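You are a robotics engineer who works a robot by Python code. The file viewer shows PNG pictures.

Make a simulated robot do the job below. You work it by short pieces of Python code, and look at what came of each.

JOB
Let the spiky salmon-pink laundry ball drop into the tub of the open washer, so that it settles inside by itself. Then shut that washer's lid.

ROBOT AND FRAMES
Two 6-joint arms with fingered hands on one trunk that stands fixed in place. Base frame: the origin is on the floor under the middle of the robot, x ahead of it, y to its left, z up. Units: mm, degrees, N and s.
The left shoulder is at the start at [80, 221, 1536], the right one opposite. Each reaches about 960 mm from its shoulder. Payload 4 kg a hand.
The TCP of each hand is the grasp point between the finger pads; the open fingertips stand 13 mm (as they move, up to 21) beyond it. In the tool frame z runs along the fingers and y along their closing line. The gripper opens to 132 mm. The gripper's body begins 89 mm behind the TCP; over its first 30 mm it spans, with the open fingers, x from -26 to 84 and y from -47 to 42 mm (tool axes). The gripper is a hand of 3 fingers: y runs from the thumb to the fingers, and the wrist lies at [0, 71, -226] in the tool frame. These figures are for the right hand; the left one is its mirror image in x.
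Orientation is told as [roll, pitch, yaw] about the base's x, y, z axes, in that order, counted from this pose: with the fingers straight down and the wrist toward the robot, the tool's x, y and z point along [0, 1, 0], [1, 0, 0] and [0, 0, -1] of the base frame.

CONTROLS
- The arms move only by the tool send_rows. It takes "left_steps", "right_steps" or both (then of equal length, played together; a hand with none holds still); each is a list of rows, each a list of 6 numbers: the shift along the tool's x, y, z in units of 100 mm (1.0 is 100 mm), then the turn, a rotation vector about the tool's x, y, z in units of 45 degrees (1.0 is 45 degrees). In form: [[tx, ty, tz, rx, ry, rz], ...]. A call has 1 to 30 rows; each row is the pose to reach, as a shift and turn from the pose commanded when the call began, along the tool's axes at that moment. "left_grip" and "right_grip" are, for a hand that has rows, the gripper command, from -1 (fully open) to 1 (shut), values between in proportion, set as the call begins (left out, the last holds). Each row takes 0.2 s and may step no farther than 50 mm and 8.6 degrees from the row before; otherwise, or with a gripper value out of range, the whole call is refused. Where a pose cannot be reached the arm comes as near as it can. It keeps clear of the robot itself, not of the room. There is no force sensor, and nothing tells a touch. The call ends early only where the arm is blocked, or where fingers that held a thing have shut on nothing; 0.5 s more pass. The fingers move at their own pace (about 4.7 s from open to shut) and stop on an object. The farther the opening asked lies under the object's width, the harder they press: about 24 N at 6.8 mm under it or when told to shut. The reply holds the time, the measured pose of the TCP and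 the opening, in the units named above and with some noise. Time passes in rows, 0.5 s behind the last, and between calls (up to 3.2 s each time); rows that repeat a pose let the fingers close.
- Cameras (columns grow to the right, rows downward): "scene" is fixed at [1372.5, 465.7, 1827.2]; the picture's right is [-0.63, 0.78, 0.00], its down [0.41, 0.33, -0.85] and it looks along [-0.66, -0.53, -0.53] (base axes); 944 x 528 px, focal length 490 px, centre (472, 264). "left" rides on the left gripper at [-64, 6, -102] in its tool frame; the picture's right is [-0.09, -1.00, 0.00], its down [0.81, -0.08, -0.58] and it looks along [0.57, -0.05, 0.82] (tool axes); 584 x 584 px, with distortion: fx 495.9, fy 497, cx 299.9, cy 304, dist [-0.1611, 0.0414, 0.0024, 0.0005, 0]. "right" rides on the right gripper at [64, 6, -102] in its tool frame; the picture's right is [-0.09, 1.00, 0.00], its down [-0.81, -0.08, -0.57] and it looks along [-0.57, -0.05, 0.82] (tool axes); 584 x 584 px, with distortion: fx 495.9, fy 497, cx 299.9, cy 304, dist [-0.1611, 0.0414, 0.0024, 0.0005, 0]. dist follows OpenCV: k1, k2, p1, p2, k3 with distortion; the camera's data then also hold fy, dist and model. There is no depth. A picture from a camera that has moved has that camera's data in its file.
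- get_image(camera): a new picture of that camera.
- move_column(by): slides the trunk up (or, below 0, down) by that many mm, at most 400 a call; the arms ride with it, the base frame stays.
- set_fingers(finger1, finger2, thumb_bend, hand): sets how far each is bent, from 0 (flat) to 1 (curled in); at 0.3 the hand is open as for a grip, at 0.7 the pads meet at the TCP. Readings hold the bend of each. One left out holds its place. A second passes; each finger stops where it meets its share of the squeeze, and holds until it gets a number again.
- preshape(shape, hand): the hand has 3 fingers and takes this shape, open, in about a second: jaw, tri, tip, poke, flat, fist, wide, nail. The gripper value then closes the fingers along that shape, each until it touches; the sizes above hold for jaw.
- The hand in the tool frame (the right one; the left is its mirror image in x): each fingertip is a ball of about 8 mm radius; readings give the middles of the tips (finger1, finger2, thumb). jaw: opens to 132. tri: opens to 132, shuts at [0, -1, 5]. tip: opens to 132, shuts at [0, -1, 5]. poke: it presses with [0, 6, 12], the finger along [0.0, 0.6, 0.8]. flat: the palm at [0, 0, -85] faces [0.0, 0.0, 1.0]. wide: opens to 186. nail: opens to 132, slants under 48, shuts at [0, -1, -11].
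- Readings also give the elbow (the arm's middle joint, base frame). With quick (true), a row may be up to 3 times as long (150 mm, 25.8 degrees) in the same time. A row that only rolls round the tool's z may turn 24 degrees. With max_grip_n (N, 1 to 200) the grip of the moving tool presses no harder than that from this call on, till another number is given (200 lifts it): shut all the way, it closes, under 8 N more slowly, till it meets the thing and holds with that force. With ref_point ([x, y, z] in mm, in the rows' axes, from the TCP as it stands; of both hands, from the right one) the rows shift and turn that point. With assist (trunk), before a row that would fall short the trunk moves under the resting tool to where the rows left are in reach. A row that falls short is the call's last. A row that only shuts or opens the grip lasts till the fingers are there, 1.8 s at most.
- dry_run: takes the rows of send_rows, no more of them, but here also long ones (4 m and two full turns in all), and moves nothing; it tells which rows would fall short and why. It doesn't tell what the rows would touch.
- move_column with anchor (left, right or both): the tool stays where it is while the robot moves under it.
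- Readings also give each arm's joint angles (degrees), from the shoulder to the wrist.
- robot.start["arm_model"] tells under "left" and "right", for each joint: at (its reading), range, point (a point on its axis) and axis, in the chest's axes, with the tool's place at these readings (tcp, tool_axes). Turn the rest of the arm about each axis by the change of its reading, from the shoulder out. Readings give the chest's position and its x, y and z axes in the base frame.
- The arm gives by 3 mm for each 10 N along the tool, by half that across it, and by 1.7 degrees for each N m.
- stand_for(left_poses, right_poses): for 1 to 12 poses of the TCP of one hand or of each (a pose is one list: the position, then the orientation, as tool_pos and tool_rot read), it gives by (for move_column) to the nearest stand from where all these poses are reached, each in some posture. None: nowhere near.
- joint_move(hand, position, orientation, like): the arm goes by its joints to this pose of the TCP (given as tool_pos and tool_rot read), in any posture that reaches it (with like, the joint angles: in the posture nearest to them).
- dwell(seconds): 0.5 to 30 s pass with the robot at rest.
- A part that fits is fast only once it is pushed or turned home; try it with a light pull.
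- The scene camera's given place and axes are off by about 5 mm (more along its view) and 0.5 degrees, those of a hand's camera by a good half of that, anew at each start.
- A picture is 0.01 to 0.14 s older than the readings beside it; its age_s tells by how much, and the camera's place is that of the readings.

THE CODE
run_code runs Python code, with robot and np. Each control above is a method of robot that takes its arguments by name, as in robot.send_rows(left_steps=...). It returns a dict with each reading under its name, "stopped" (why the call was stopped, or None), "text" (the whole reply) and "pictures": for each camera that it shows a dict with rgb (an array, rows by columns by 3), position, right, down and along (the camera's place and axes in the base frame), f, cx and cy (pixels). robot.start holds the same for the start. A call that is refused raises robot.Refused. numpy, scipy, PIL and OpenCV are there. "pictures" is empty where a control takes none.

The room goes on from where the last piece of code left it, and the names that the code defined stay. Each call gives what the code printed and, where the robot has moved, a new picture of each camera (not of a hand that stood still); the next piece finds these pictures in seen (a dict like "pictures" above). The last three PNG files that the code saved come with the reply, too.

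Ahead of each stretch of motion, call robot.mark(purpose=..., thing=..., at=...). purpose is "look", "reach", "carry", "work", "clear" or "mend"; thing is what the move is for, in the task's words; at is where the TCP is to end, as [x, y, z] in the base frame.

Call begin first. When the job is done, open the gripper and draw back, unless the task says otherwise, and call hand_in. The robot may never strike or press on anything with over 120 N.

Request:
begin()

```text
The code runs in /workdir/runs/start0.
time_s: 0.0
left_tool_pos: [363.3, 221.0, 800.9]
left_tool_rot: [0.1, 0.1, 0.1]
left_gripper_width: 131.7
left_shape: jaw
left_bend: [0.3, 0.3, 0.3]
left_fingertips: [[-12.0, 73.6, 5.1], [12.1, 73.8, 5.2], [0.1, -74.8, 4.2]]
left_joint angles: [0.0, -0.3, 0.0, 73.9, 0.0, -113.5, 0.0]
left_elbow: [115.8, 222.6, 1160.4]
right_tool_pos: [345.3, -319.1, 801.1]
right_tool_rot: [0.0, 0.1, 0.0]
right_gripper_width: 131.6
right_shape: jaw
right_bend: [0.3, 0.3, 0.3]
right_fingertips: [[11.5, 73.5, 5.5], [-11.5, 74.6, 4.3], [0.1, -75.3, 3.6]]
right_joint angles: [16.1, -1.0, 0.0, 74.6, -11.1, -112.1, -16.7]
right_elbow: [110.9, -229.9, 1160.3]
trunk travel left (down, up): [-789.0, 51.0]
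chest position: [2.9, -0.3, 1535.9]
chest axes: [[1.0, 0.0, -0.0016], [0.0, 1.0, 0.0002], [0.0016, -0.0002, 1.0]]
at 0 s; pictures: scene, right, left
```

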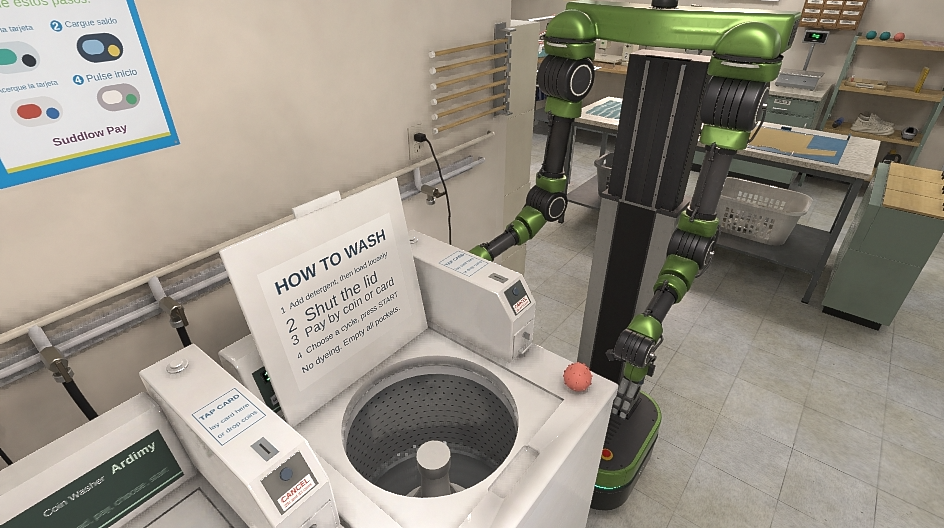

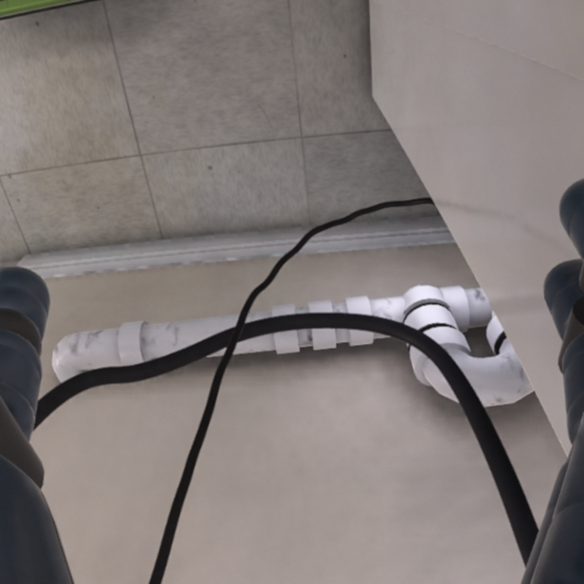

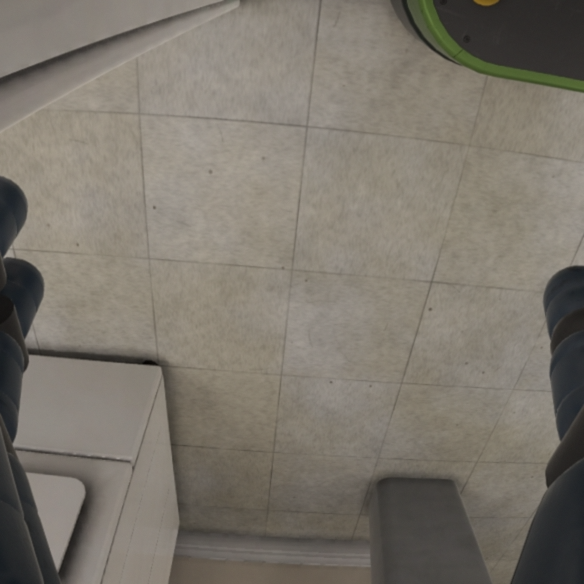

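```python
from PIL import Image
import json
s=robot.start
print(s.keys())
for k,v in s['pictures'].items():
    print(k,{a:b for a,b in v.items() if a!='rgb'})
print(s['arm_model'])
im=Image.fromarray(s['pictures']['scene']['rgb'])
im.crop((200,160,680,528)).resize((1440,1104),Image.LANCZOS).save('a.png')
im.resize((1888,1056),Image.LANCZOS).save('b.png')
```

```text
dict_keys(['stopped', 'text', 'time_s', 'left_tool_pos', 'left_tool_rot', 'left_gripper_width', 'left_shape', 'left_bend', 'left_fingertips', 'left_joint angles', 'left_elbow', 'right_tool_pos', 'right_tool_rot', 'right_gripper_width', 'right_shape', 'right_bend', 'right_fingertips', 'right_joint angles', 'right_elbow', 'trunk travel left (down, up)', 'chest position', 'chest axes', 'pictures', 'arm_model'])
scene {'position': array([1372.5,  465.7, 1827.2]), 'right': array([-0.6269,  0.7791,  0.    ]), 'down': array([ 0.4143,  0.3333, -0.8469]), 'along': array([-0.6599, -0.5309, -0.5317]), 'f': 490.5, 'cx': 472.0, 'cy': 264.0, 'age_s': 0.126}
right {'position': array([ 352.1, -253.6,  903.9]), 'right': array([ 0.9958, -0.0922, -0.0017]), 'down': array([-0.0745, -0.815 ,  0.5747]), 'along': array([-0.0544, -0.572 , -0.8184]), 'f': 495.9, 'cx': 299.9, 'cy': 304.0, 'fy': 497.0, 'dist': array([-0.1611,  0.0414,  0.0024,  0.0005,  0.    ]), 'model': 'radial', 'age_s': 0.112}
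left {'position': array([370.3, 156.6, 903.3]), 'right': array([-0.9956, -0.0937,  0.0014]), 'down': array([-0.076 ,  0.8153,  0.5741]), 'along': array([-0.0549,  0.5714, -0.8188]), 'f': 495.9, 'cx': 299.9, 'cy': 304.0, 'fy': 497.0, 'dist': array([-0.1611,  0.0414,  0.0024,  0.0005,  0.    ]), 'model': 'radial', 'age_s': 0.129}
{'left': {'at': [0.0, -0.34, 0.0, 73.89, 0.0, -113.52, 0.0], 'range': [[-107.0, 107.0], [-66.0, 124.0], [0.0, 0.0], [2.0, 147.0], [-164.0, 164.0], [-115.0, 115.0], [-172.0, 172.0]], 'point': [[77.4, 221.1, 103.8], [77.5, 221.1, 0.2], [77.0, 221.1, -112.3], [113.9, 221.0, -374.9], [208.2, 221.0, -442.2], [431.4, 221.0, -507.6], [386.5, 221.0, -561.4]], 'axis': [[-0.0016, 0.0002, 1.0], [0.0, -1.0, 0.0002], [0.0, 0.0, 0.0], [0.0, -1.0, 0.0002], [-0.9595, 0.0001, 0.2816], [0.0, -1.0, 0.0001], [0.6412, 0.0001, 0.7674]], 'slides': [False, False, False, False, False, False, False], 'tcp': [361.1, 221.0, -733.4], 'tool_axes': [[0.0, 1.0, -0.0001], [1.0, 0.0, 0.0021], [0.0021, -0.0001, -1.0]]}, 'right': {'at': [16.11, -0.95, 0.0, 74.64, -11.08, -112.15, -16.7], 'range': [[-107.0, 107.0], [-66.0, 124.0], [0.0, 0.0], [2.0, 147.0], [-164.0, 164.0], [-115.0, 115.0], [-172.0, 172.0]], 'point': [[77.4, -220.5, 103.9], [77.5, -220.5, 0.3], [75.9, -220.1, -112.2], [108.6, -229.4, -375.2], [199.4, -255.6, -442.2], [413.9, -317.6, -507.2], [369.0, -317.6, -560.9]], 'axis': [[0.0016, -0.0002, -1.0], [-0.2775, -0.9607, -0.0003], [0.0, 0.0, 0.0], [-0.2775, -0.9607, -0.0003], [0.9225, -0.2663, -0.2794], [-0.2207, -0.9578, 0.1843], [-0.6411, 0.0, -0.7675]], 'slides': [False, False, False, False, False, False, False], 'tcp': [343.7, -317.6, -733.0], 'tool_axes': [[0.0001, 1.0, -0.0001], [1.0, -0.0001, 0.0022], [0.0022, -0.0001, -1.0]]}}
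at 0 s; pictures: a.png, b.png
```

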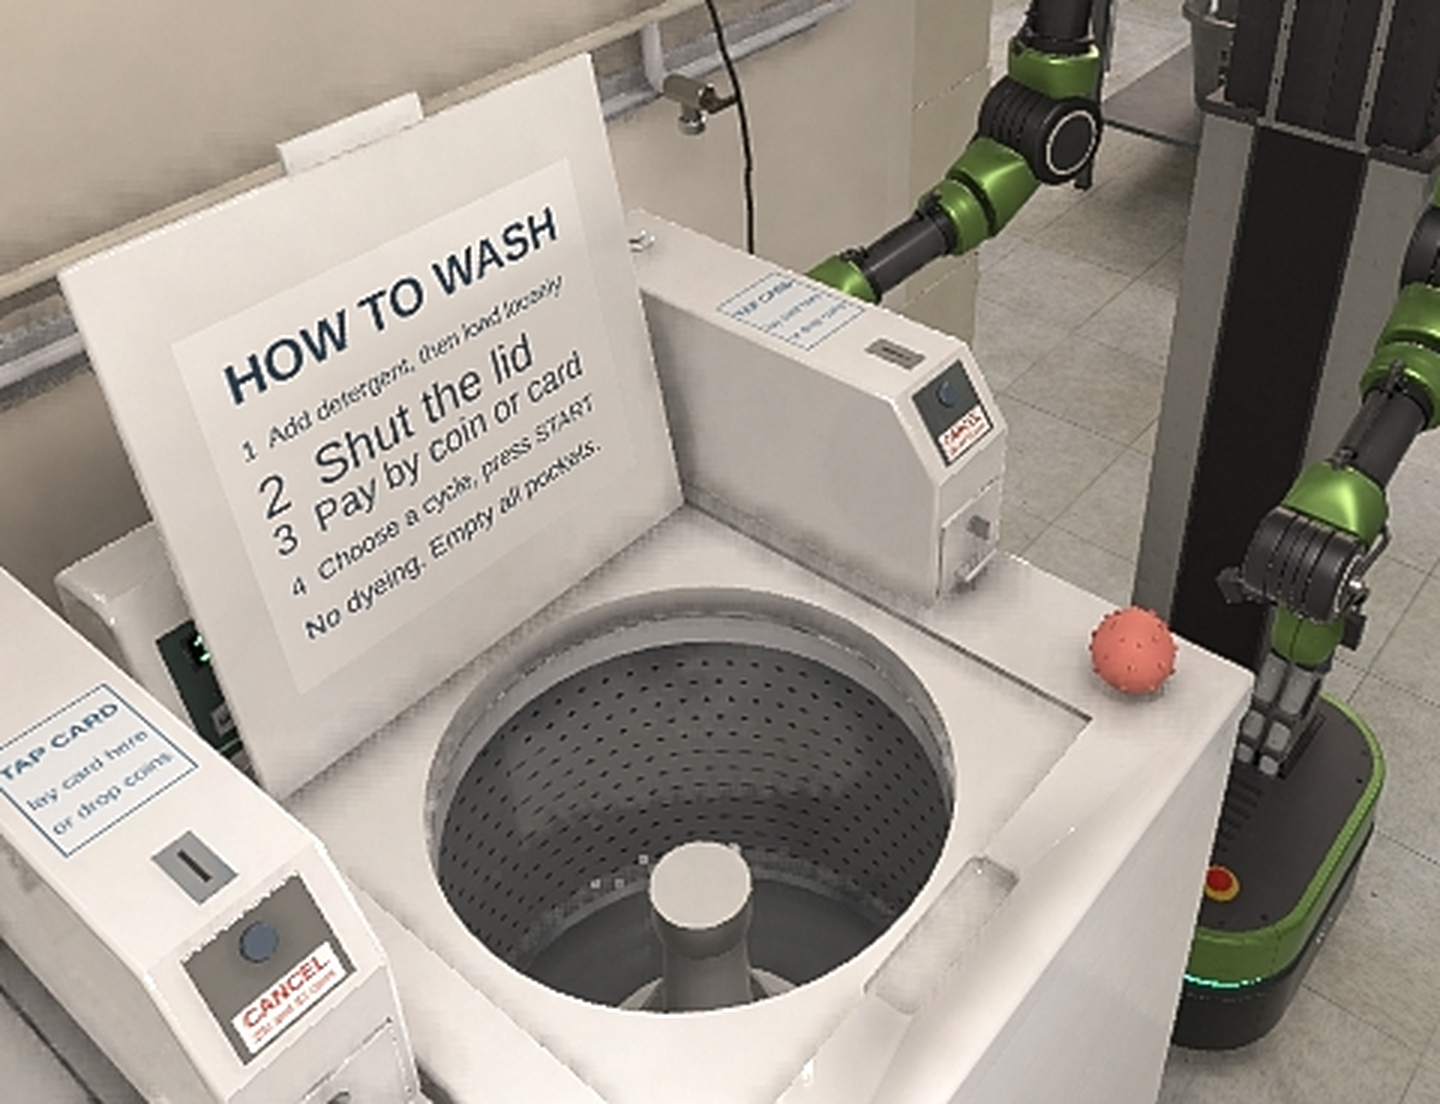

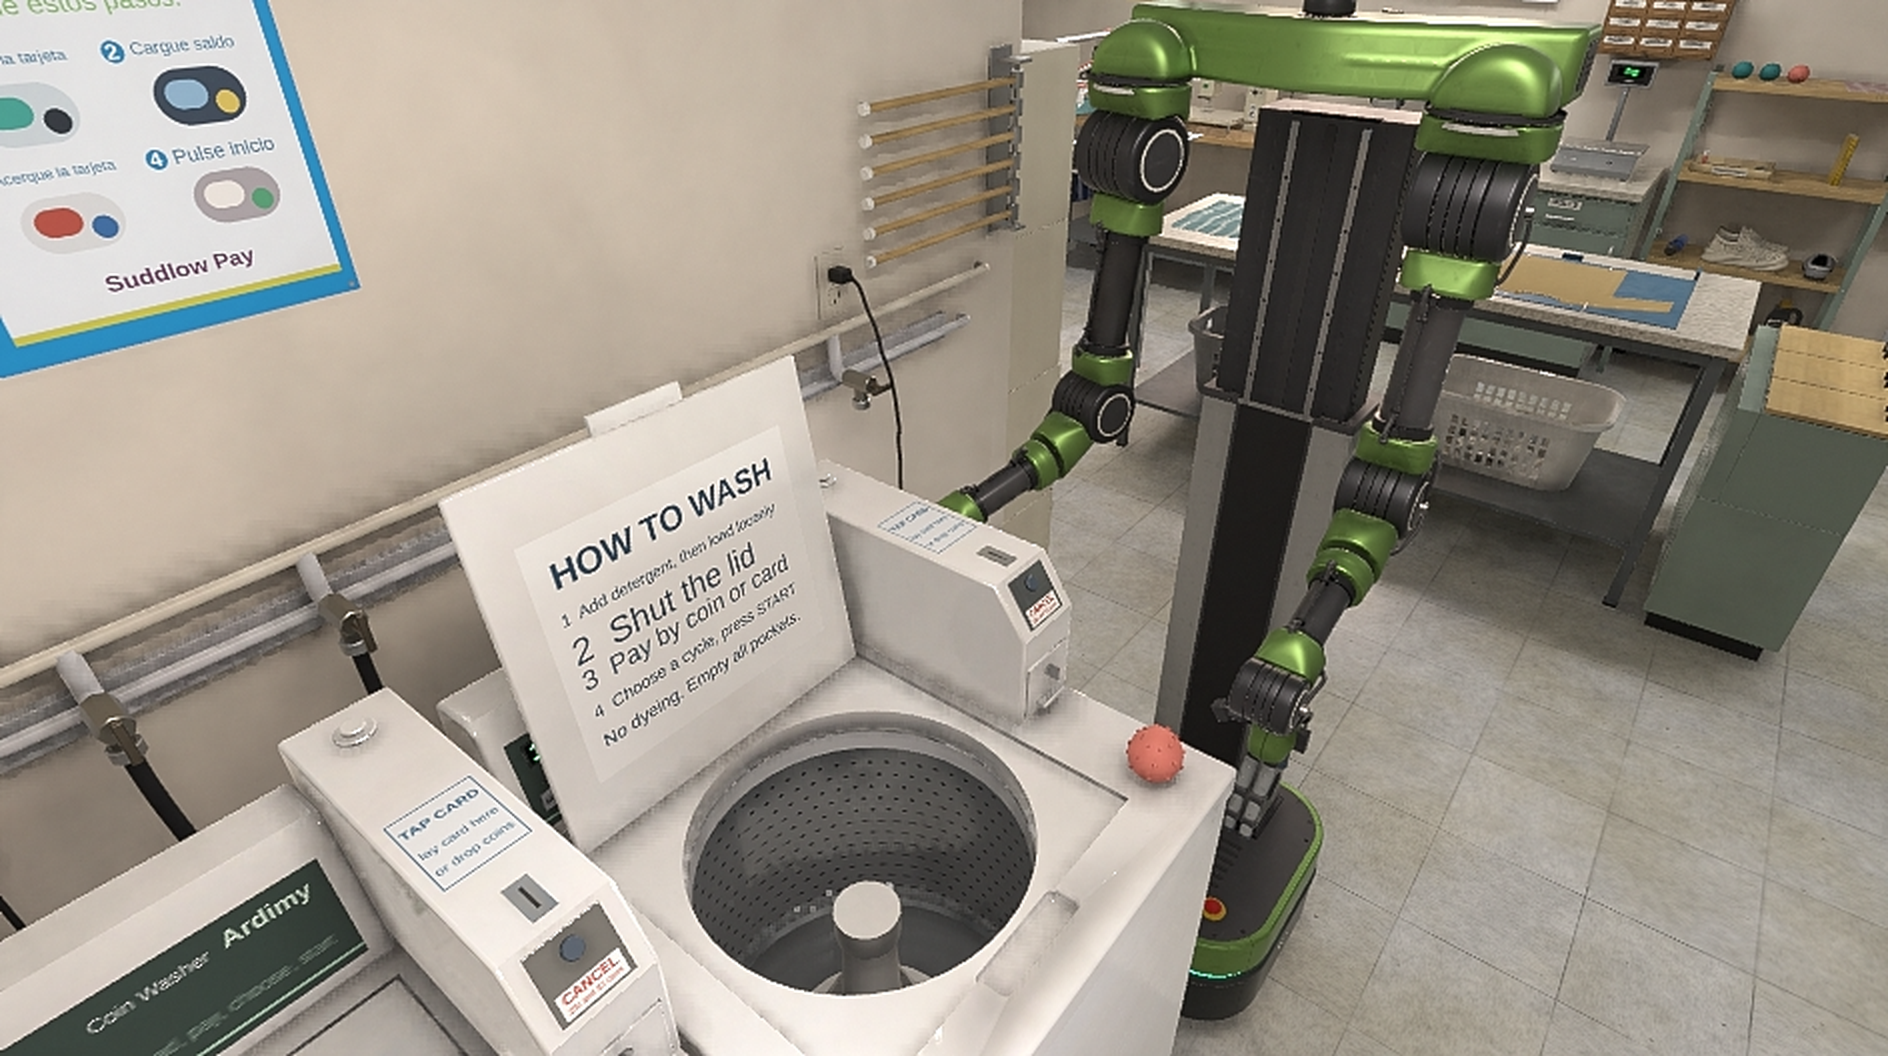

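```python
import cv2
from scipy.spatial.transform import Rotation as Rot
def ray(c,u,v):
    if 'dist' in c:
        K=np.array([[c['f'],0,c['cx']],[0,c['fy'],c['cy']],[0,0,1]])
        p=cv2.undistortPointsIter(np.array([[[u,v]]],float),K,np.array(c['dist']),None,None,(3,100,1e-9))[0,0]
    else: p=((u-c['cx'])/c['f'],(v-c['cy'])/c['f'])
    d=np.array(c['along'])+p[0]*np.array(c['right'])+p[1]*np.array(c['down'])
    return np.array(c['position'],float),d/np.linalg.norm(d)
def hit(c,u,v,val,ax=2):
    o,d=ray(c,u,v); return o+d*(val-o[ax])/d[ax]
def proj(c,P):
    q=np.array(P,float)-c['position']
    x,y,z=q@c['right'],q@c['down'],q@c['along']
    x/=z;y/=z
    if 'dist' in c:
        k1,k2,p1,p2,k3=c['dist'];r=x*x+y*y;f=1+k1*r+k2*r*r
        x,y=x*f+2*p1*x*y+p2*(r+2*x*x),y*f+p1*(r+2*y*y)+2*p2*x*y
        return np.array([c['f']*x+c['cx'],c['fy']*y+c['cy']])
    return np.array([c['f']*x+c['cx'],c['f']*y+c['cy']])
def tri(obs):
    A=np.zeros((3,3));b=np.zeros(3)
    for c,u,v in obs:
        o,d=ray(c,u,v);M=np.eye(3)-np.outer(d,d);A+=M;b+=M@o
    P=np.linalg.solve(A,b)
    return P,[np.round(proj(c,P)-[u,v],1) for c,u,v in obs]
np.set_printoptions(precision=1,suppress=True)
S=s['pictures']['scene'];Lc=s['pictures']['left'];Rc=s['pictures']['right']
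for z in (0,30): print('R corner',hit(Rc,372,95,z),hit(Rc,370,0,z),'L',hit(Lc,240,5,z))
print('wall', hit(Rc,200,248,0))
def A(u,v): return (200+u/3-0.333,160+v/3-.333)
pts={'corner':A(1252,676),'ball':A(1133,650),'recess_fr':A(1092,717),'hingeR':A(686,502),'hingeL':A(277,800),'rim near':A(690,1013),'rim far':A(690,588),'rimL':A(423,810),'rimR':A(957,790),'coinbase':A(938,603),'edge':A(1005,555),'front':A(940,1100)}
for z in (880,915,950,1000):
    print(z)
    for k,p in pts.items(): print('  ',k,hit(S,*p,z))
for x in (400,450,500,550):
    print(x,hit(Rc,372,95,x,0),hit(Rc,560,445,x,0),hit(Lc,0,130,x,0),hit(Lc,238,7,x,0),hit(S,*pts['corner'],x,0),hit(S,*A(1160,1100),x,0))
Image.fromarray(Lc['rgb']).resize((1168,1168),Image.LANCZOS).save('a.png')
Image.fromarray(Rc['rgb']).resize((1168,1168),Image.LANCZOS).save('b.png')
```

```text
R corner [ 460.2 -448.5    0. ] [ 461.9 -291.6    0. ] L [463.7 200.6   0. ]
R corner [ 456.6 -442.    30. ] [ 458.2 -290.3   30. ] L [460.6 199.2  30. ]
wall [  97.9 -724.7    0. ]
880
   corner [422.2 186.4 880. ]
   ball [459.3  90.7 880. ]
   recess_fr [550.4 101.6 880. ]
   hingeR [ 557.8 -358.7  880. ]
   hingeL [1031.  -358.4  880. ]
   rim near [958.3  20.2 880. ]
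   rim far [ 647.2 -269.9  880. ]
   rimL [ 964.6 -260.5  880. ]
   rimR [684.9  56.  880. ]
   coinbase [518.6 -78.2 880. ]
   edge [424.1 -65.9 880. ]
   front [900.4 189.1 880. ]
915
   corner [457.3 196.7 915. ]
   ball [493.  104.6 915. ]
   recess_fr [580.7 115.  915. ]
   hingeR [ 587.9 -328.2  915. ]
   hingeL [1043.6 -328.   915. ]
   rim near [973.6  36.6 915. ]
   rim far [ 674.  -242.7  915. ]
   rimL [ 979.7 -233.7  915. ]
   rimR [710.3  71.1 915. ]
   coinbase [550.1 -58.1 915. ]
   edge [459.1 -46.2 915. ]
   front [917.9 199.3 915. ]
950
   corner [492.5 207.1 950. ]
   ball [526.7 118.5 950. ]
   recess_fr [611.1 128.5 950. ]
   hingeR [ 618.  -297.8  950. ]
   hingeL [1056.3 -297.5  950. ]
   rim near [988.9  53.1 950. ]
   rim far [ 700.8 -215.6  950. ]
   rimL [ 994.8 -206.8  950. ]
   rimR [735.7  86.3 950. ]
   coinbase [581.7 -38.  950. ]
   edge [494.2 -26.6 950. ]
   front [935.3 209.6 950. ]
1000
   corner [ 542.6  221.8 1000. ]
   ball [ 575.   138.2 1000. ]
   recess_fr [ 654.5  147.7 1000. ]
   hingeR [ 661.  -254.3 1000. ]
   hingeL [1074.3 -254.  1000. ]
   rim near [1010.7   76.6 1000. ]
   rim far [ 739.  -176.7 1000. ]
   rimL [1016.3 -168.5 1000. ]
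   rimR [ 772.   107.9 1000. ]
   coinbase [ 626.8   -9.3 1000. ]
   edge [ 544.2    1.5 1000. ]
   front [ 960.2  224.2 1000. ]
400 [ 400.  -339.9  503.5] [ 400.  -340.8  838.8] [400.  171.7 854.3] [400.  171.2 625.4] [400.  179.9 857.8] [400.  181.1 188.8]
450 [ 450.  -430.1   85.5] [ 450.  -431.9  770.8] [450.  197.2 771.9] [450.  195.7 157.6] [450.  194.6 907.7] [450.  195.7 273. ]
500 [ 500.  -520.2 -332.5] [ 500.  -523.   702.8] [500.  222.6 689.4] [ 500.   220.3 -310.2] [500.  209.3 957.5] [500.  210.4 357.3]
550 [ 550.  -610.3 -750.5] [ 550.  -614.1  634.8] [550.  248.1 607. ] [ 550.   244.8 -778. ] [ 550.   224.  1007.4] [550.  225.  441.5]
at 0 s; pictures: a.png, b.png
```

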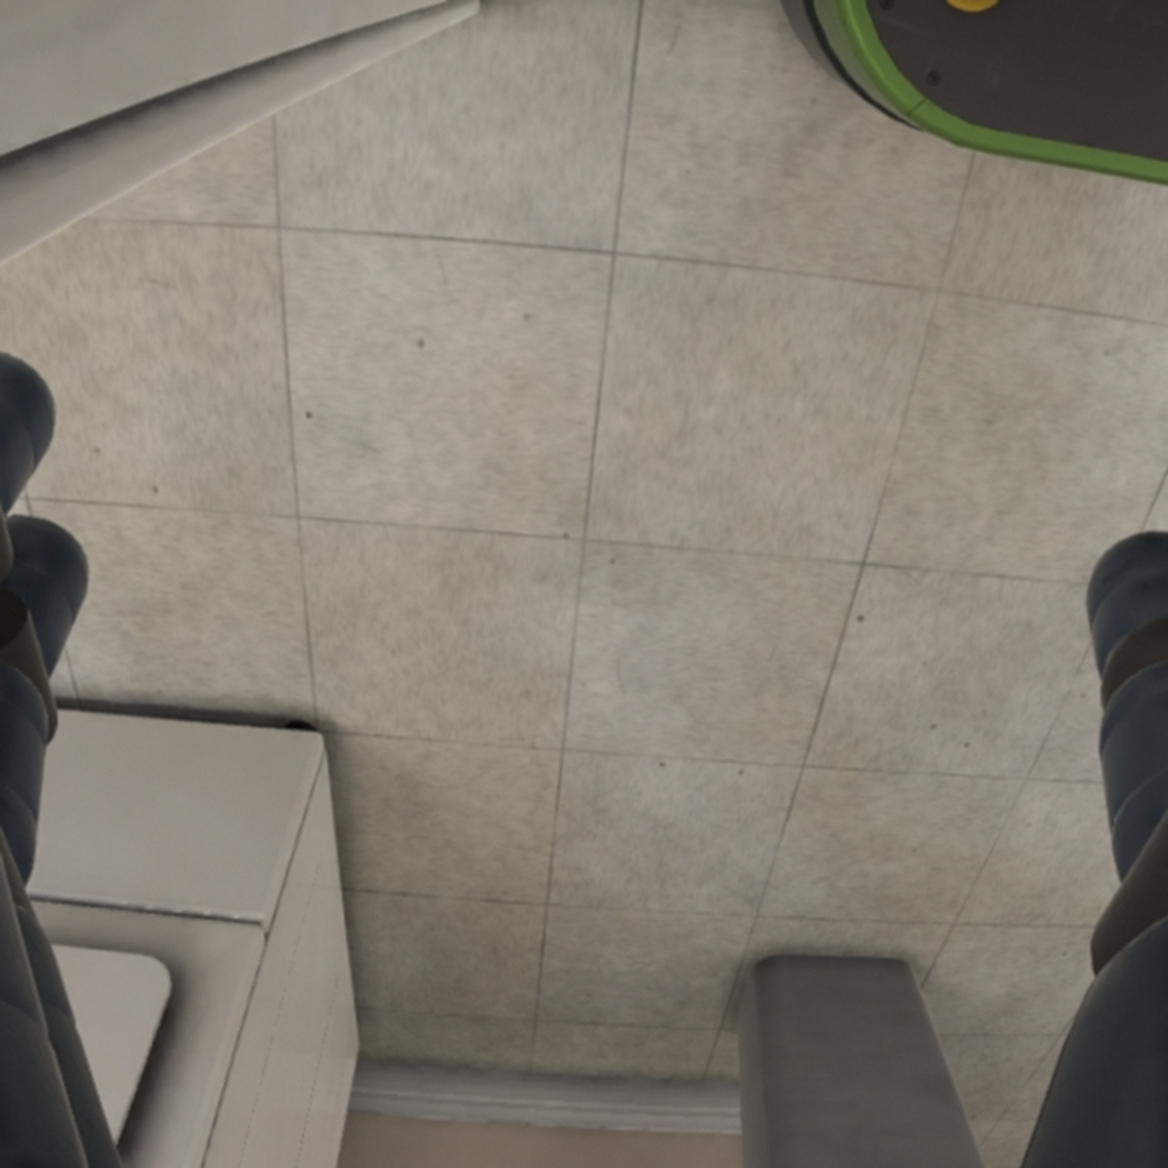

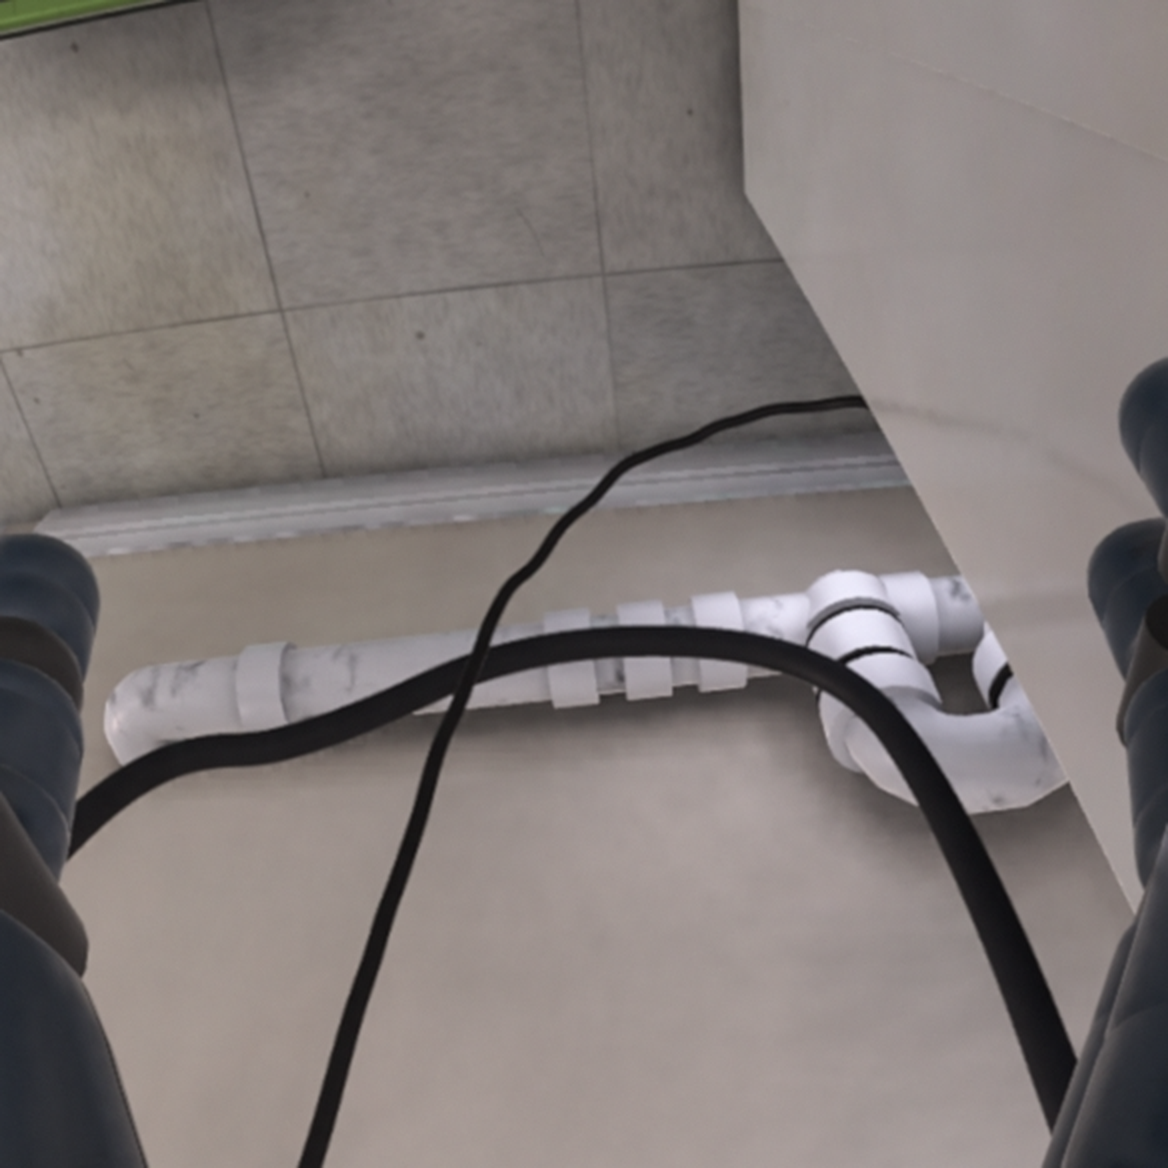

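```python
def crop(c,box,k,name):
    im=Image.fromarray(c['rgb']).crop(box); im.resize((im.width*k,im.height*k),Image.BICUBIC).save(name)
crop(S,(200,165,420,285),7,'a.png')
crop(S,(490,330,640,500),7,'b.png')
crop(S,(210,320,370,470),7,'c.png')
for x in (578,585,592): print('TR',hit(S,*A(590,55),x,0),'hinge',hit(S,*A(686,502),x,0))
for x in (1035,1042,1050): print('TL',hit(S,*A(60,277),x,0),'hinge',hit(S,*A(277,800),x,0))
for y in (-380,-400,-420): print(y,[hit(S,*A(*p),y,1) for p in [(590,55),(60,277),(280,146),(417,94),(289,175),(423,122)]])
print('coin',[hit(S,*A(*p),550,0) for p in [(938,603),(938,485),(893,400),(640,283)]],[hit(S,*A(*p),465,0) for p in [(1000,555),(1003,428),(965,343),(637,210)]])
print('agit',[hit(S,*A(700,885),z) for z in (750,800,850)])
o,d=ray(S,*A(1133,650));P=hit(S,*A(1133,650),949);
o,d2=ray(S,*A(1133+41,650));print(P,np.linalg.norm(P-o)*np.linalg.norm(d2-d))
rim=[(690,1013),(690,588),(423,810),(957,790),(520,640),(880,645),(500,958),(870,950)]
Q=np.array([hit(S,*A(*p),908) for p in rim]);
m=np.linalg.lstsq(np.c_[2*Q[:,:2],np.ones(len(Q))],(Q[:,:2]**2).sum(1),rcond=None)[0];print(m[:2],np.sqrt(m[2]+m[0]**2+m[1]**2))
print('other coin',[hit(S,*A(*p),1085) for p in [(140,975),(320,838)]])
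```

```text
TR [ 578.  -420.9 1348.4] hinge [ 578.  -338.3  903.5]
TR [ 585.  -413.1 1352.6] hinge [ 585.  -331.2  911.6]
TR [ 592.  -405.3 1356.8] hinge [ 592.  -324.1  919.8]
TL [1035. -447. 1331.] hinge [1035.  -348.9  891. ]
TL [1042.  -428.1 1341.3] hinge [1042.  -332.   910.4]
TL [1050.  -406.5 1353. ] hinge [1050.  -312.6  932.6]
-380 [array([ 614.6, -380. , 1370.4]), array([1059.8, -380. , 1367.4]), array([ 898.5, -380. , 1395.4]), array([ 784.2, -380. , 1394.2]), array([ 896.4, -380. , 1372.8]), array([ 782.8, -380. , 1371.5])]
-400 [array([ 596.7, -400. , 1359.6]), array([1052.4, -400. , 1356.5]), array([ 887.3, -400. , 1385.2]), array([ 770.3, -400. , 1384. ]), array([ 885.2, -400. , 1362. ]), array([ 768.9, -400. , 1360.7])]
-420 [array([ 578.8, -420. , 1348.8]), array([1045. , -420. , 1345.7]), array([ 876.1, -420. , 1374.9]), array([ 756.4, -420. , 1373.7]), array([ 873.9, -420. , 1351.3]), array([ 754.9, -420. , 1350. ])]
coin [array([550. , -58.2, 914.8]), array([ 550. ,  -65.1, 1044.8]), array([ 550. , -114.4, 1110.6]), array([ 550. , -410.2, 1113.6])] [array([465. , -48.1, 918. ]), array([ 465. ,  -56.1, 1059.5]), array([ 465. , -100.4, 1130. ]), array([ 465. , -497.1, 1126.9])]
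agit [array([ 810.7, -114. ,  750. ]), array([836.8, -87.1, 800. ]), array([862.8, -60.2, 850. ])]
[525.8 118.1 949. ] 32.81713402626536
[ 818.6 -107.1] 207.1301853480355
other coin [array([1222. , -135.6, 1085. ]), array([1105.2, -135.2, 1085. ])]
at 0 s; pictures: a.png, b.png, c.png
```

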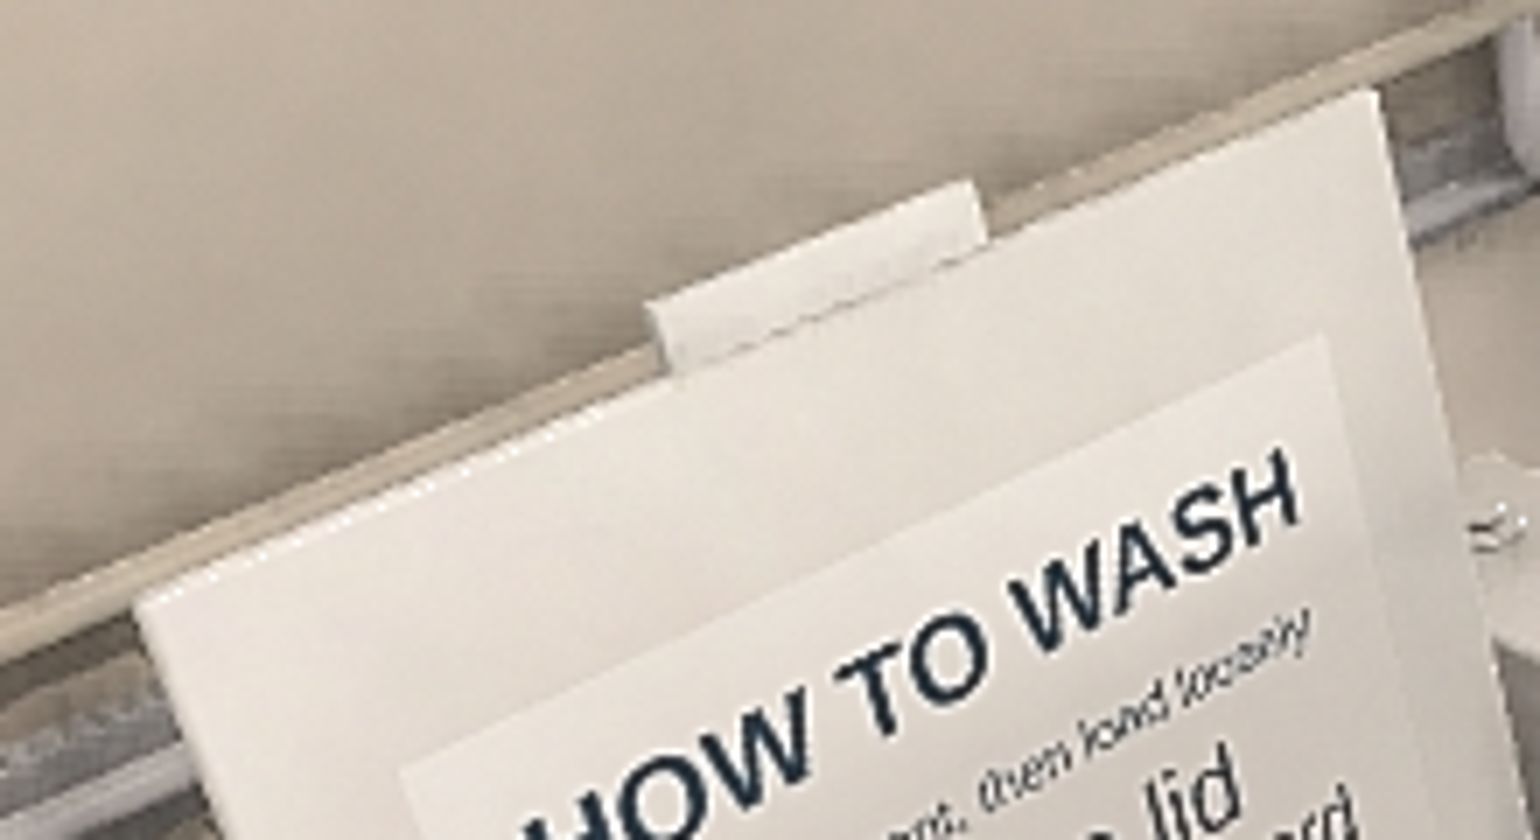

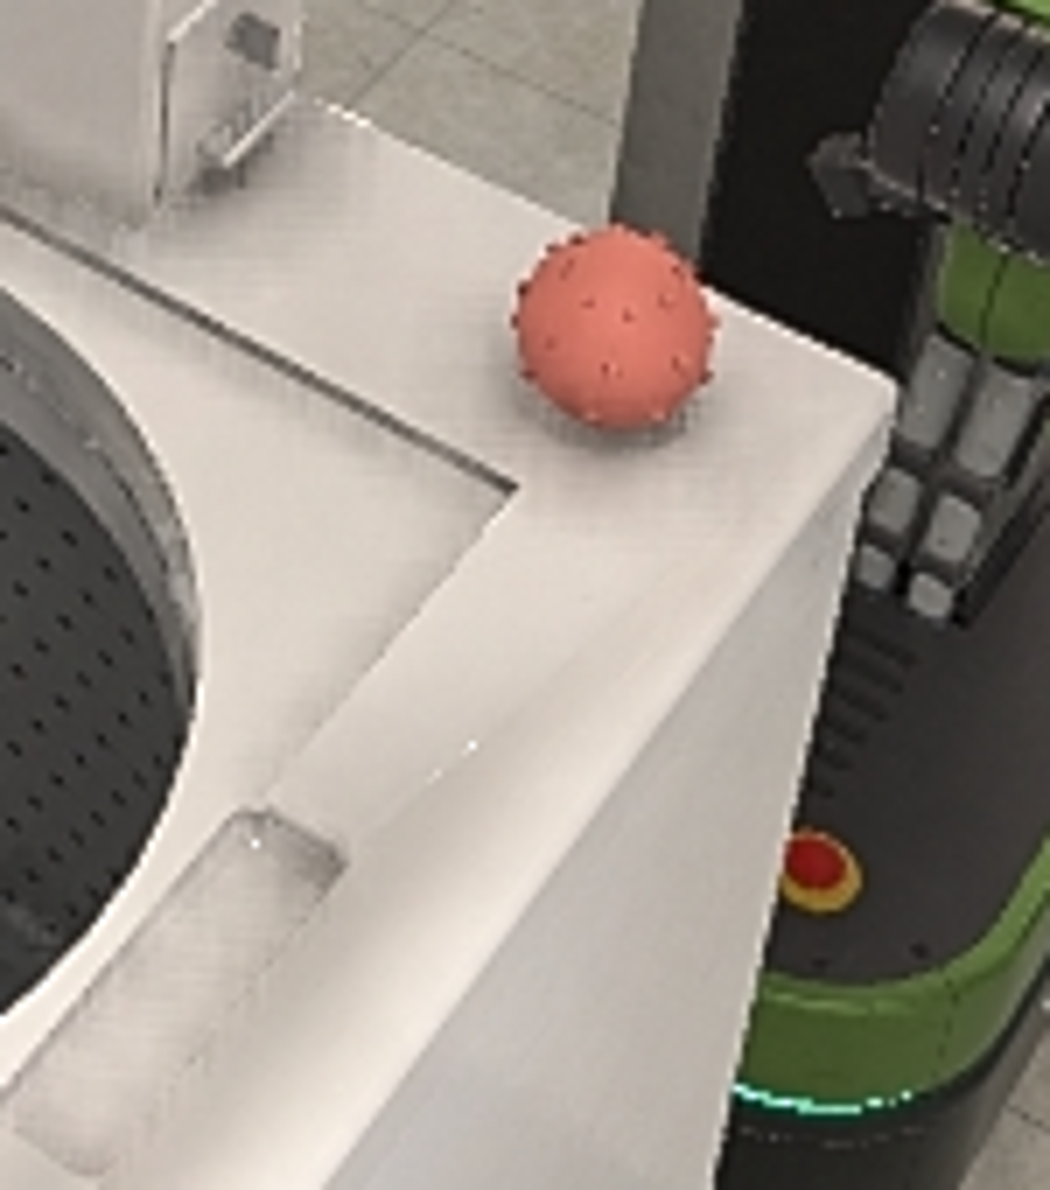

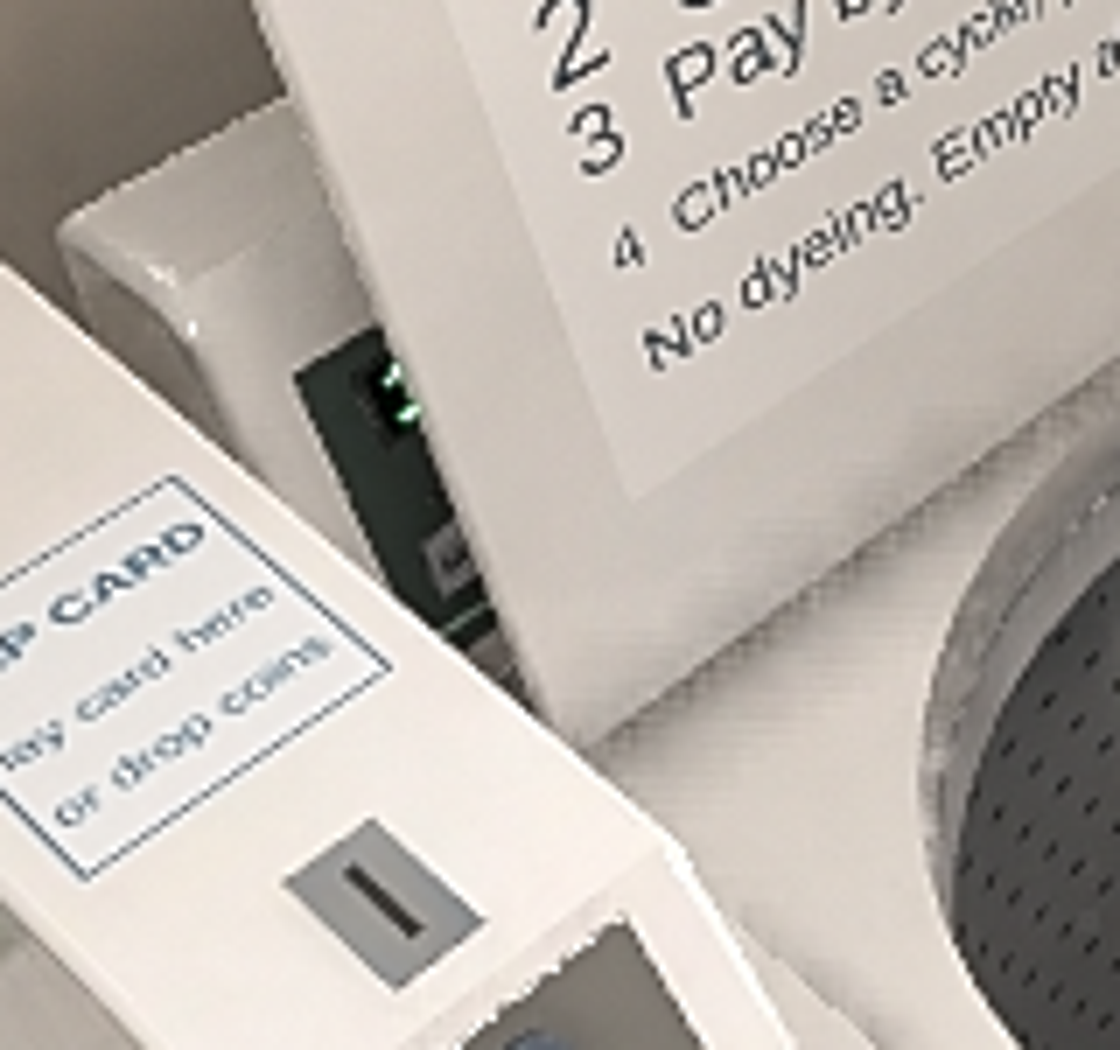

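```python
from scipy.optimize import least_squares
from scipy.interpolate import PchipInterpolator, CubicSpline
from scipy.spatial.transform import RotationSpline
R0=np.array([[0,1,0],[1,0,0],[0,0,-1.]]).T
def RM(rpy): return Rot.from_euler('xyz',rpy,degrees=True).as_matrix()@R0
def RPY(R): return Rot.from_matrix(R@R0.T).as_euler('xyz',degrees=True)
AM=s['arm_model'];IDX=[0,1,3,4,5,6]
st=s
def fk(h,q,chest=None):
    m=AM[h];R=np.eye(3);t=np.array(st['chest position'] if chest is None else chest,float);pts=[]
    for i,qi in zip(IDX,q):
        p=np.array(m['point'][i]);a=np.array(m['axis'][i]);a=a/np.linalg.norm(a)
        pts.append(R@p+t)
        r=Rot.from_rotvec(a*np.radians(qi-m['at'][i])).as_matrix()
        t=t+R@(p-r@p);R=R@r
    return R@np.array(m['tcp'])+t,R@np.array(m['tool_axes']).T,pts
def ik(h,P,R,q0,chest=None):
    def f(q):
        p,r,_=fk(h,q,chest);return np.r_[p-P,300*Rot.from_matrix(r@R.T).as_rotvec()]
    o=least_squares(f,q0);return o.x,np.linalg.norm(o.fun)
def curq(h): return np.array(st[h+'_joint angles'])[IDX]
def cur(h): return np.array(st[h+'_tool_pos'],float),RM(st[h+'_tool_rot'])
def path(way,step=35,ang=7,ease=True):
    P=np.array([w[0] for w in way],float);Rs=Rot.from_matrix([w[1] for w in way])
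    d=[max(np.linalg.norm(P[i+1]-P[i])/step,np.degrees((Rs[i+1]*Rs[i].inv()).magnitude())/ang,1e-3) for i in range(len(P)-1)]
    t=np.r_[0,np.cumsum(d)];fp=PchipInterpolator(t,P);fr=RotationSpline(t,Rs)
    tt=np.linspace(0,t[-1],600);pp=fp(tt);rr=fr(tt)
    ds=np.maximum(np.linalg.norm(np.diff(pp,axis=0),axis=1)/step,np.degrees((rr[1:]*rr[:-1].inv()).magnitude())/ang)
    c=np.r_[0,np.cumsum(ds)]
    n=int(np.ceil(c[-1]+(1.5 if ease else 0)));w=np.ones(n)
    if ease and n>=4: w[0]=w[-1]=.45;w[1]=w[-2]=.8
    u=np.interp(np.cumsum(w)/w.sum()*c[-1],c,tt)
    return [(fp(x),fr(x).as_matrix()) for x in u]
def rows(start,poses):
    P0,Rr=start
    return [list(map(float,np.r_[Rr.T@(p-P0)/100,np.degrees(Rot.from_matrix(Rr.T@R).as_rotvec())/45])) for p,R in poses]
BOX={'washer':((459,-455,0),(1150,200,917)),'coin':((459,-500,917),(562,-48,1128)),'wall':((-500,-900,0),(2000,-640,2500))}
def dbox(p,b): return np.linalg.norm(np.maximum(0,np.maximum(np.array(b[0])-p,p-np.array(b[1]))))
def spheres(h,P,R,w=132):
    sx=1 if h=='right' else -1
    L=[((12,w/2+8,5),8),((-12,w/2+8,5),8),((0,-w/2-8,4),8),((16,w/2+6,-35),12),((-16,w/2+6,-35),12),((0,-w/2-6,-35),12),((0,18,-110),30),((0,-18,-110),30),((64*sx,6,-110),30),((0,0,-150),45),((0,71,-226),65)]
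    return [(P+R@np.array(c),r) for c,r in L]
def check(h,poses,w=132,q=None):
    q=curq(h) if q is None else q
    for i,(P,R) in enumerate(poses):
        q,e=ik(h,P,R,q);pts=fk(h,q)[2]
        sp=spheres(h,P,R,w)+[(pts[3]+(pts[4]-pts[3])*k,45) for k in (0,.3,.6)]+[(pts[2],65)]
        cl={k:int(min(dbox(c,b)-r for c,r in sp)) for k,b in BOX.items()}
        print(i,P,RPY(R),'q',q,'e%.1f'%e,cl)
    return q
ball=np.array([526,118,949.])
def tilt(yaw,t): return RM([0,0,yaw])@Rot.from_euler('y',-t,degrees=True).as_matrix()
Rg=tilt(65,10);print(Rg)
pre=ball-Rg[:,2]*85
p1=path([cur('left'),((372,221,900),tilt(30,4)),((415,195,1015),tilt(55,10)),(pre,Rg)])
q=check('left',p1)
print()
p2=path([(pre,Rg),(ball,Rg)]);q=check('left',p2,q=q)
print()
p3=path([(ball,Rg),(ball+[15,-3,50],tilt(65,13)),((660,40,1000),tilt(62,24)),((722,-22,935),tilt(60,28))]);q=check('left',p3,66,q=q)
print(robot.dry_run(left_steps=rows(cur('left'),p1))['text'])
print('rack',hit(S,500,70,-730,1),hit(S,434,130,-730,1),hit(S,434,130,-600,1),hit(S,500,110,-730,1),'outlet',hit(S,420,137,-730,1))
```

```text
[[-0.9  0.4  0.2]
 [ 0.4  0.9 -0.1]
 [-0.2  0.  -1. ]]
0 [363.4 221.  808.9] [-0.3  0.   3. ] q [   0.8   -0.8   75.5    1.8 -114.8    2.2] e0.0 {'washer': 12, 'coin': 193, 'wall': 767}
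1 [364.1 221.  824.5] [-0.9 -0.   8.2] q [   2.2   -1.7   79.3    5.1 -117.3    6.3] e0.0 {'washer': 14, 'coin': 193, 'wall': 770}
2 [365.7 221.  845.7] [-1.6  0.  14.7] q [   4.    -2.8   84.1    9.4 -120.4   12. ] e0.0 {'washer': 19, 'coin': 193, 'wall': 773}
3 [368.1 221.  868.3] [-2.5  0.  21.1] q [   5.7   -3.7   88.9   14.  -123.1   18.2] e0.0 {'washer': 26, 'coin': 195, 'wall': 777}
4 [370.9 221.  891.3] [-3.5  0.  27.6] q [   7.5   -4.6   93.7   18.9 -125.2   24.8] e0.0 {'washer': 34, 'coin': 198, 'wall': 783}
5 [374.7 220.2 916.1] [-4.9 -0.1 34. ] q [   9.1   -5.5   98.6   24.2 -126.7   31.8] e0.0 {'washer': 45, 'coin': 201, 'wall': 788}
6 [381.8 216.4 946.7] [-6.4 -0.1 40.2] q [  10.1   -5.8  104.1   30.1 -128.1   40.3] e0.0 {'washer': 53, 'coin': 202, 'wall': 790}
7 [391.5 210.2 977.2] [-7.9 -0.2 46. ] q [  10.3   -5.6  108.8   35.8 -128.5   49.2] e0.0 {'washer': 71, 'coin': 200, 'wall': 788}
8 [ 405.3  201.3 1005.3] [-9.4 -0.1 51.9] q [   9.8   -4.8  112.5   41.  -127.3   58.6] e0.0 {'washer': 91, 'coin': 196, 'wall': 774}
9 [ 428.   186.3 1020.5] [-10.4   0.1  57.7] q [   7.7   -2.8  112.9   44.1 -123.3   67.1] e0.0 {'washer': 101, 'coin': 177, 'wall': 755}
10 [ 453.9  167.8 1027.4] [-10.4   0.1  60.6] q [   4.4    0.4  110.6   44.8 -119.9   72.6] e0.0 {'washer': 101, 'coin': 148, 'wall': 734}
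11 [ 479.9  148.5 1031.1] [-10.2   0.   62.6] q [   1.3    4.   107.2   44.8 -116.8   76.6] e0.0 {'washer': 100, 'coin': 123, 'wall': 714}
12 [ 500.9  133.  1032.5] [-10.    0.   64.1] q [  -1.     6.8  103.9   44.4 -114.1   79.2] e0.0 {'washer': 100, 'coin': 106, 'wall': 698}
13 [ 512.6  124.2 1032.7] [-10.   0.  65.] q [  -2.1    8.4  101.9   44.2 -112.5   80.4] e0.0 {'washer': 100, 'coin': 96, 'wall': 688}

0 [ 515.   123.1 1017.6] [-10.   0.  65.] q [  -2.3    8.3   99.5   43.5 -110.6   78.6] e0.0 {'washer': 85, 'coin': 95, 'wall': 687}
1 [519.3 121.1 990.9] [-10.   0.  65.] q [  -2.5    8.3   95.    42.4 -107.1   75.5] e0.0 {'washer': 58, 'coin': 93, 'wall': 685}
2 [523.6 119.1 964.1] [-10.   0.  65.] q [  -2.7    8.6   90.1   41.6 -103.6   72.5] e0.0 {'washer': 32, 'coin': 91, 'wall': 683}
3 [526. 118. 949.] [-10.   0.  65.] q [  -2.9    8.9   87.2   41.2 -101.5   70.9] e0.0 {'washer': 16, 'coin': 90, 'wall': 682}

0 [528.  117.8 963.4] [-10.6  -0.   65. ] q [  -2.8    8.9   89.5   41.7 -102.9   72. ] e0.0 {'washer': 31, 'coin': 120, 'wall': 712}
1 [533.8 116.7 988.6] [-11.8  -0.   65. ] q [  -2.7    9.5   92.9   42.6 -105.    74. ] e0.0 {'washer': 56, 'coin': 119, 'wall': 711}
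2 [558.5 107.5 999.4] [-15.2   0.   64.7] q [  -3.    11.7   91.3   43.5 -102.9   72.4] e0.0 {'washer': 66, 'coin': 110, 'wall': 702}
3 [586.5  91.3 999.7] [-17.8   0.   64. ] q [ -4.3  14.9  86.5  43.9 -99.4  70.1] e0.0 {'washer': 66, 'coin': 94, 'wall': 685}
4 [613.6  73.8 999.9] [-20.2   0.   63.3] q [ -5.6  18.3  81.2  44.3 -96.   67.9] e0.0 {'washer': 66, 'coin': 83, 'wall': 668}
5 [ 640.1   55.2 1000. ] [-22.3   0.   62.6] q [ -7.   21.9  75.3  44.8 -92.4  65.4] e0.0 {'washer': 65, 'coin': 77, 'wall': 650}
6 [665.6  35.4 999.4] [-24.5  -0.   61.8] q [ -8.4  25.8  68.6  45.4 -88.6  62.5] e0.0 {'washer': 64, 'coin': 74, 'wall': 630}
7 [687.5  15.9 986.4] [-25.9  -0.   61.1] q [ -9.8  30.1  59.2  46.2 -83.5  58.3] e0.0 {'washer': 51, 'coin': 72, 'wall': 611}
8 [704.6  -1.4 965.1] [-26.9   0.   60.6] q [-11.   35.1  46.8  47.5 -77.3  52.6] e0.0 {'washer': 30, 'coin': 70, 'wall': 593}
9 [716.1 -14.6 946. ] [-27.6   0.   60.2] q [-11.9  41.1  32.4  49.7 -71.   45.9] e0.0 {'washer': 11, 'coin': 70, 'wall': 580}
10 [722. -22. 935.] [-28.   0.  60.] q [-12.4  50.3  12.1  53.7 -63.6  36.2] e0.4 {'washer': 0, 'coin': 71, 'wall': 573}
left hand would fall short: row 2, 3, 4, 5, 6, 7, 8, 9, 10, 11, 12, 13, 14 (row 2: joint 5 at its end (1 is at the shoulder); short by 14.0 mm and 4.0 degrees; another posture of the arm reaches the last pose; with assist the robot looks for a place from which the rows are in reach)
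left fingertips at the last pose, as now bent (base frame): [[554.0, 186.0, 1031.0], [533.0, 196.0, 1027.0], [480.0, 56.0, 1030.0]]
rack [-289.9 -730.  1446.7] [ 102.8 -730.  1300.9] [ 240.9 -600.  1358.1] [-298.  -730.  1289.5] outlet [ 175.2 -730.  1293.4]
at 0 s; pictures: scene
```

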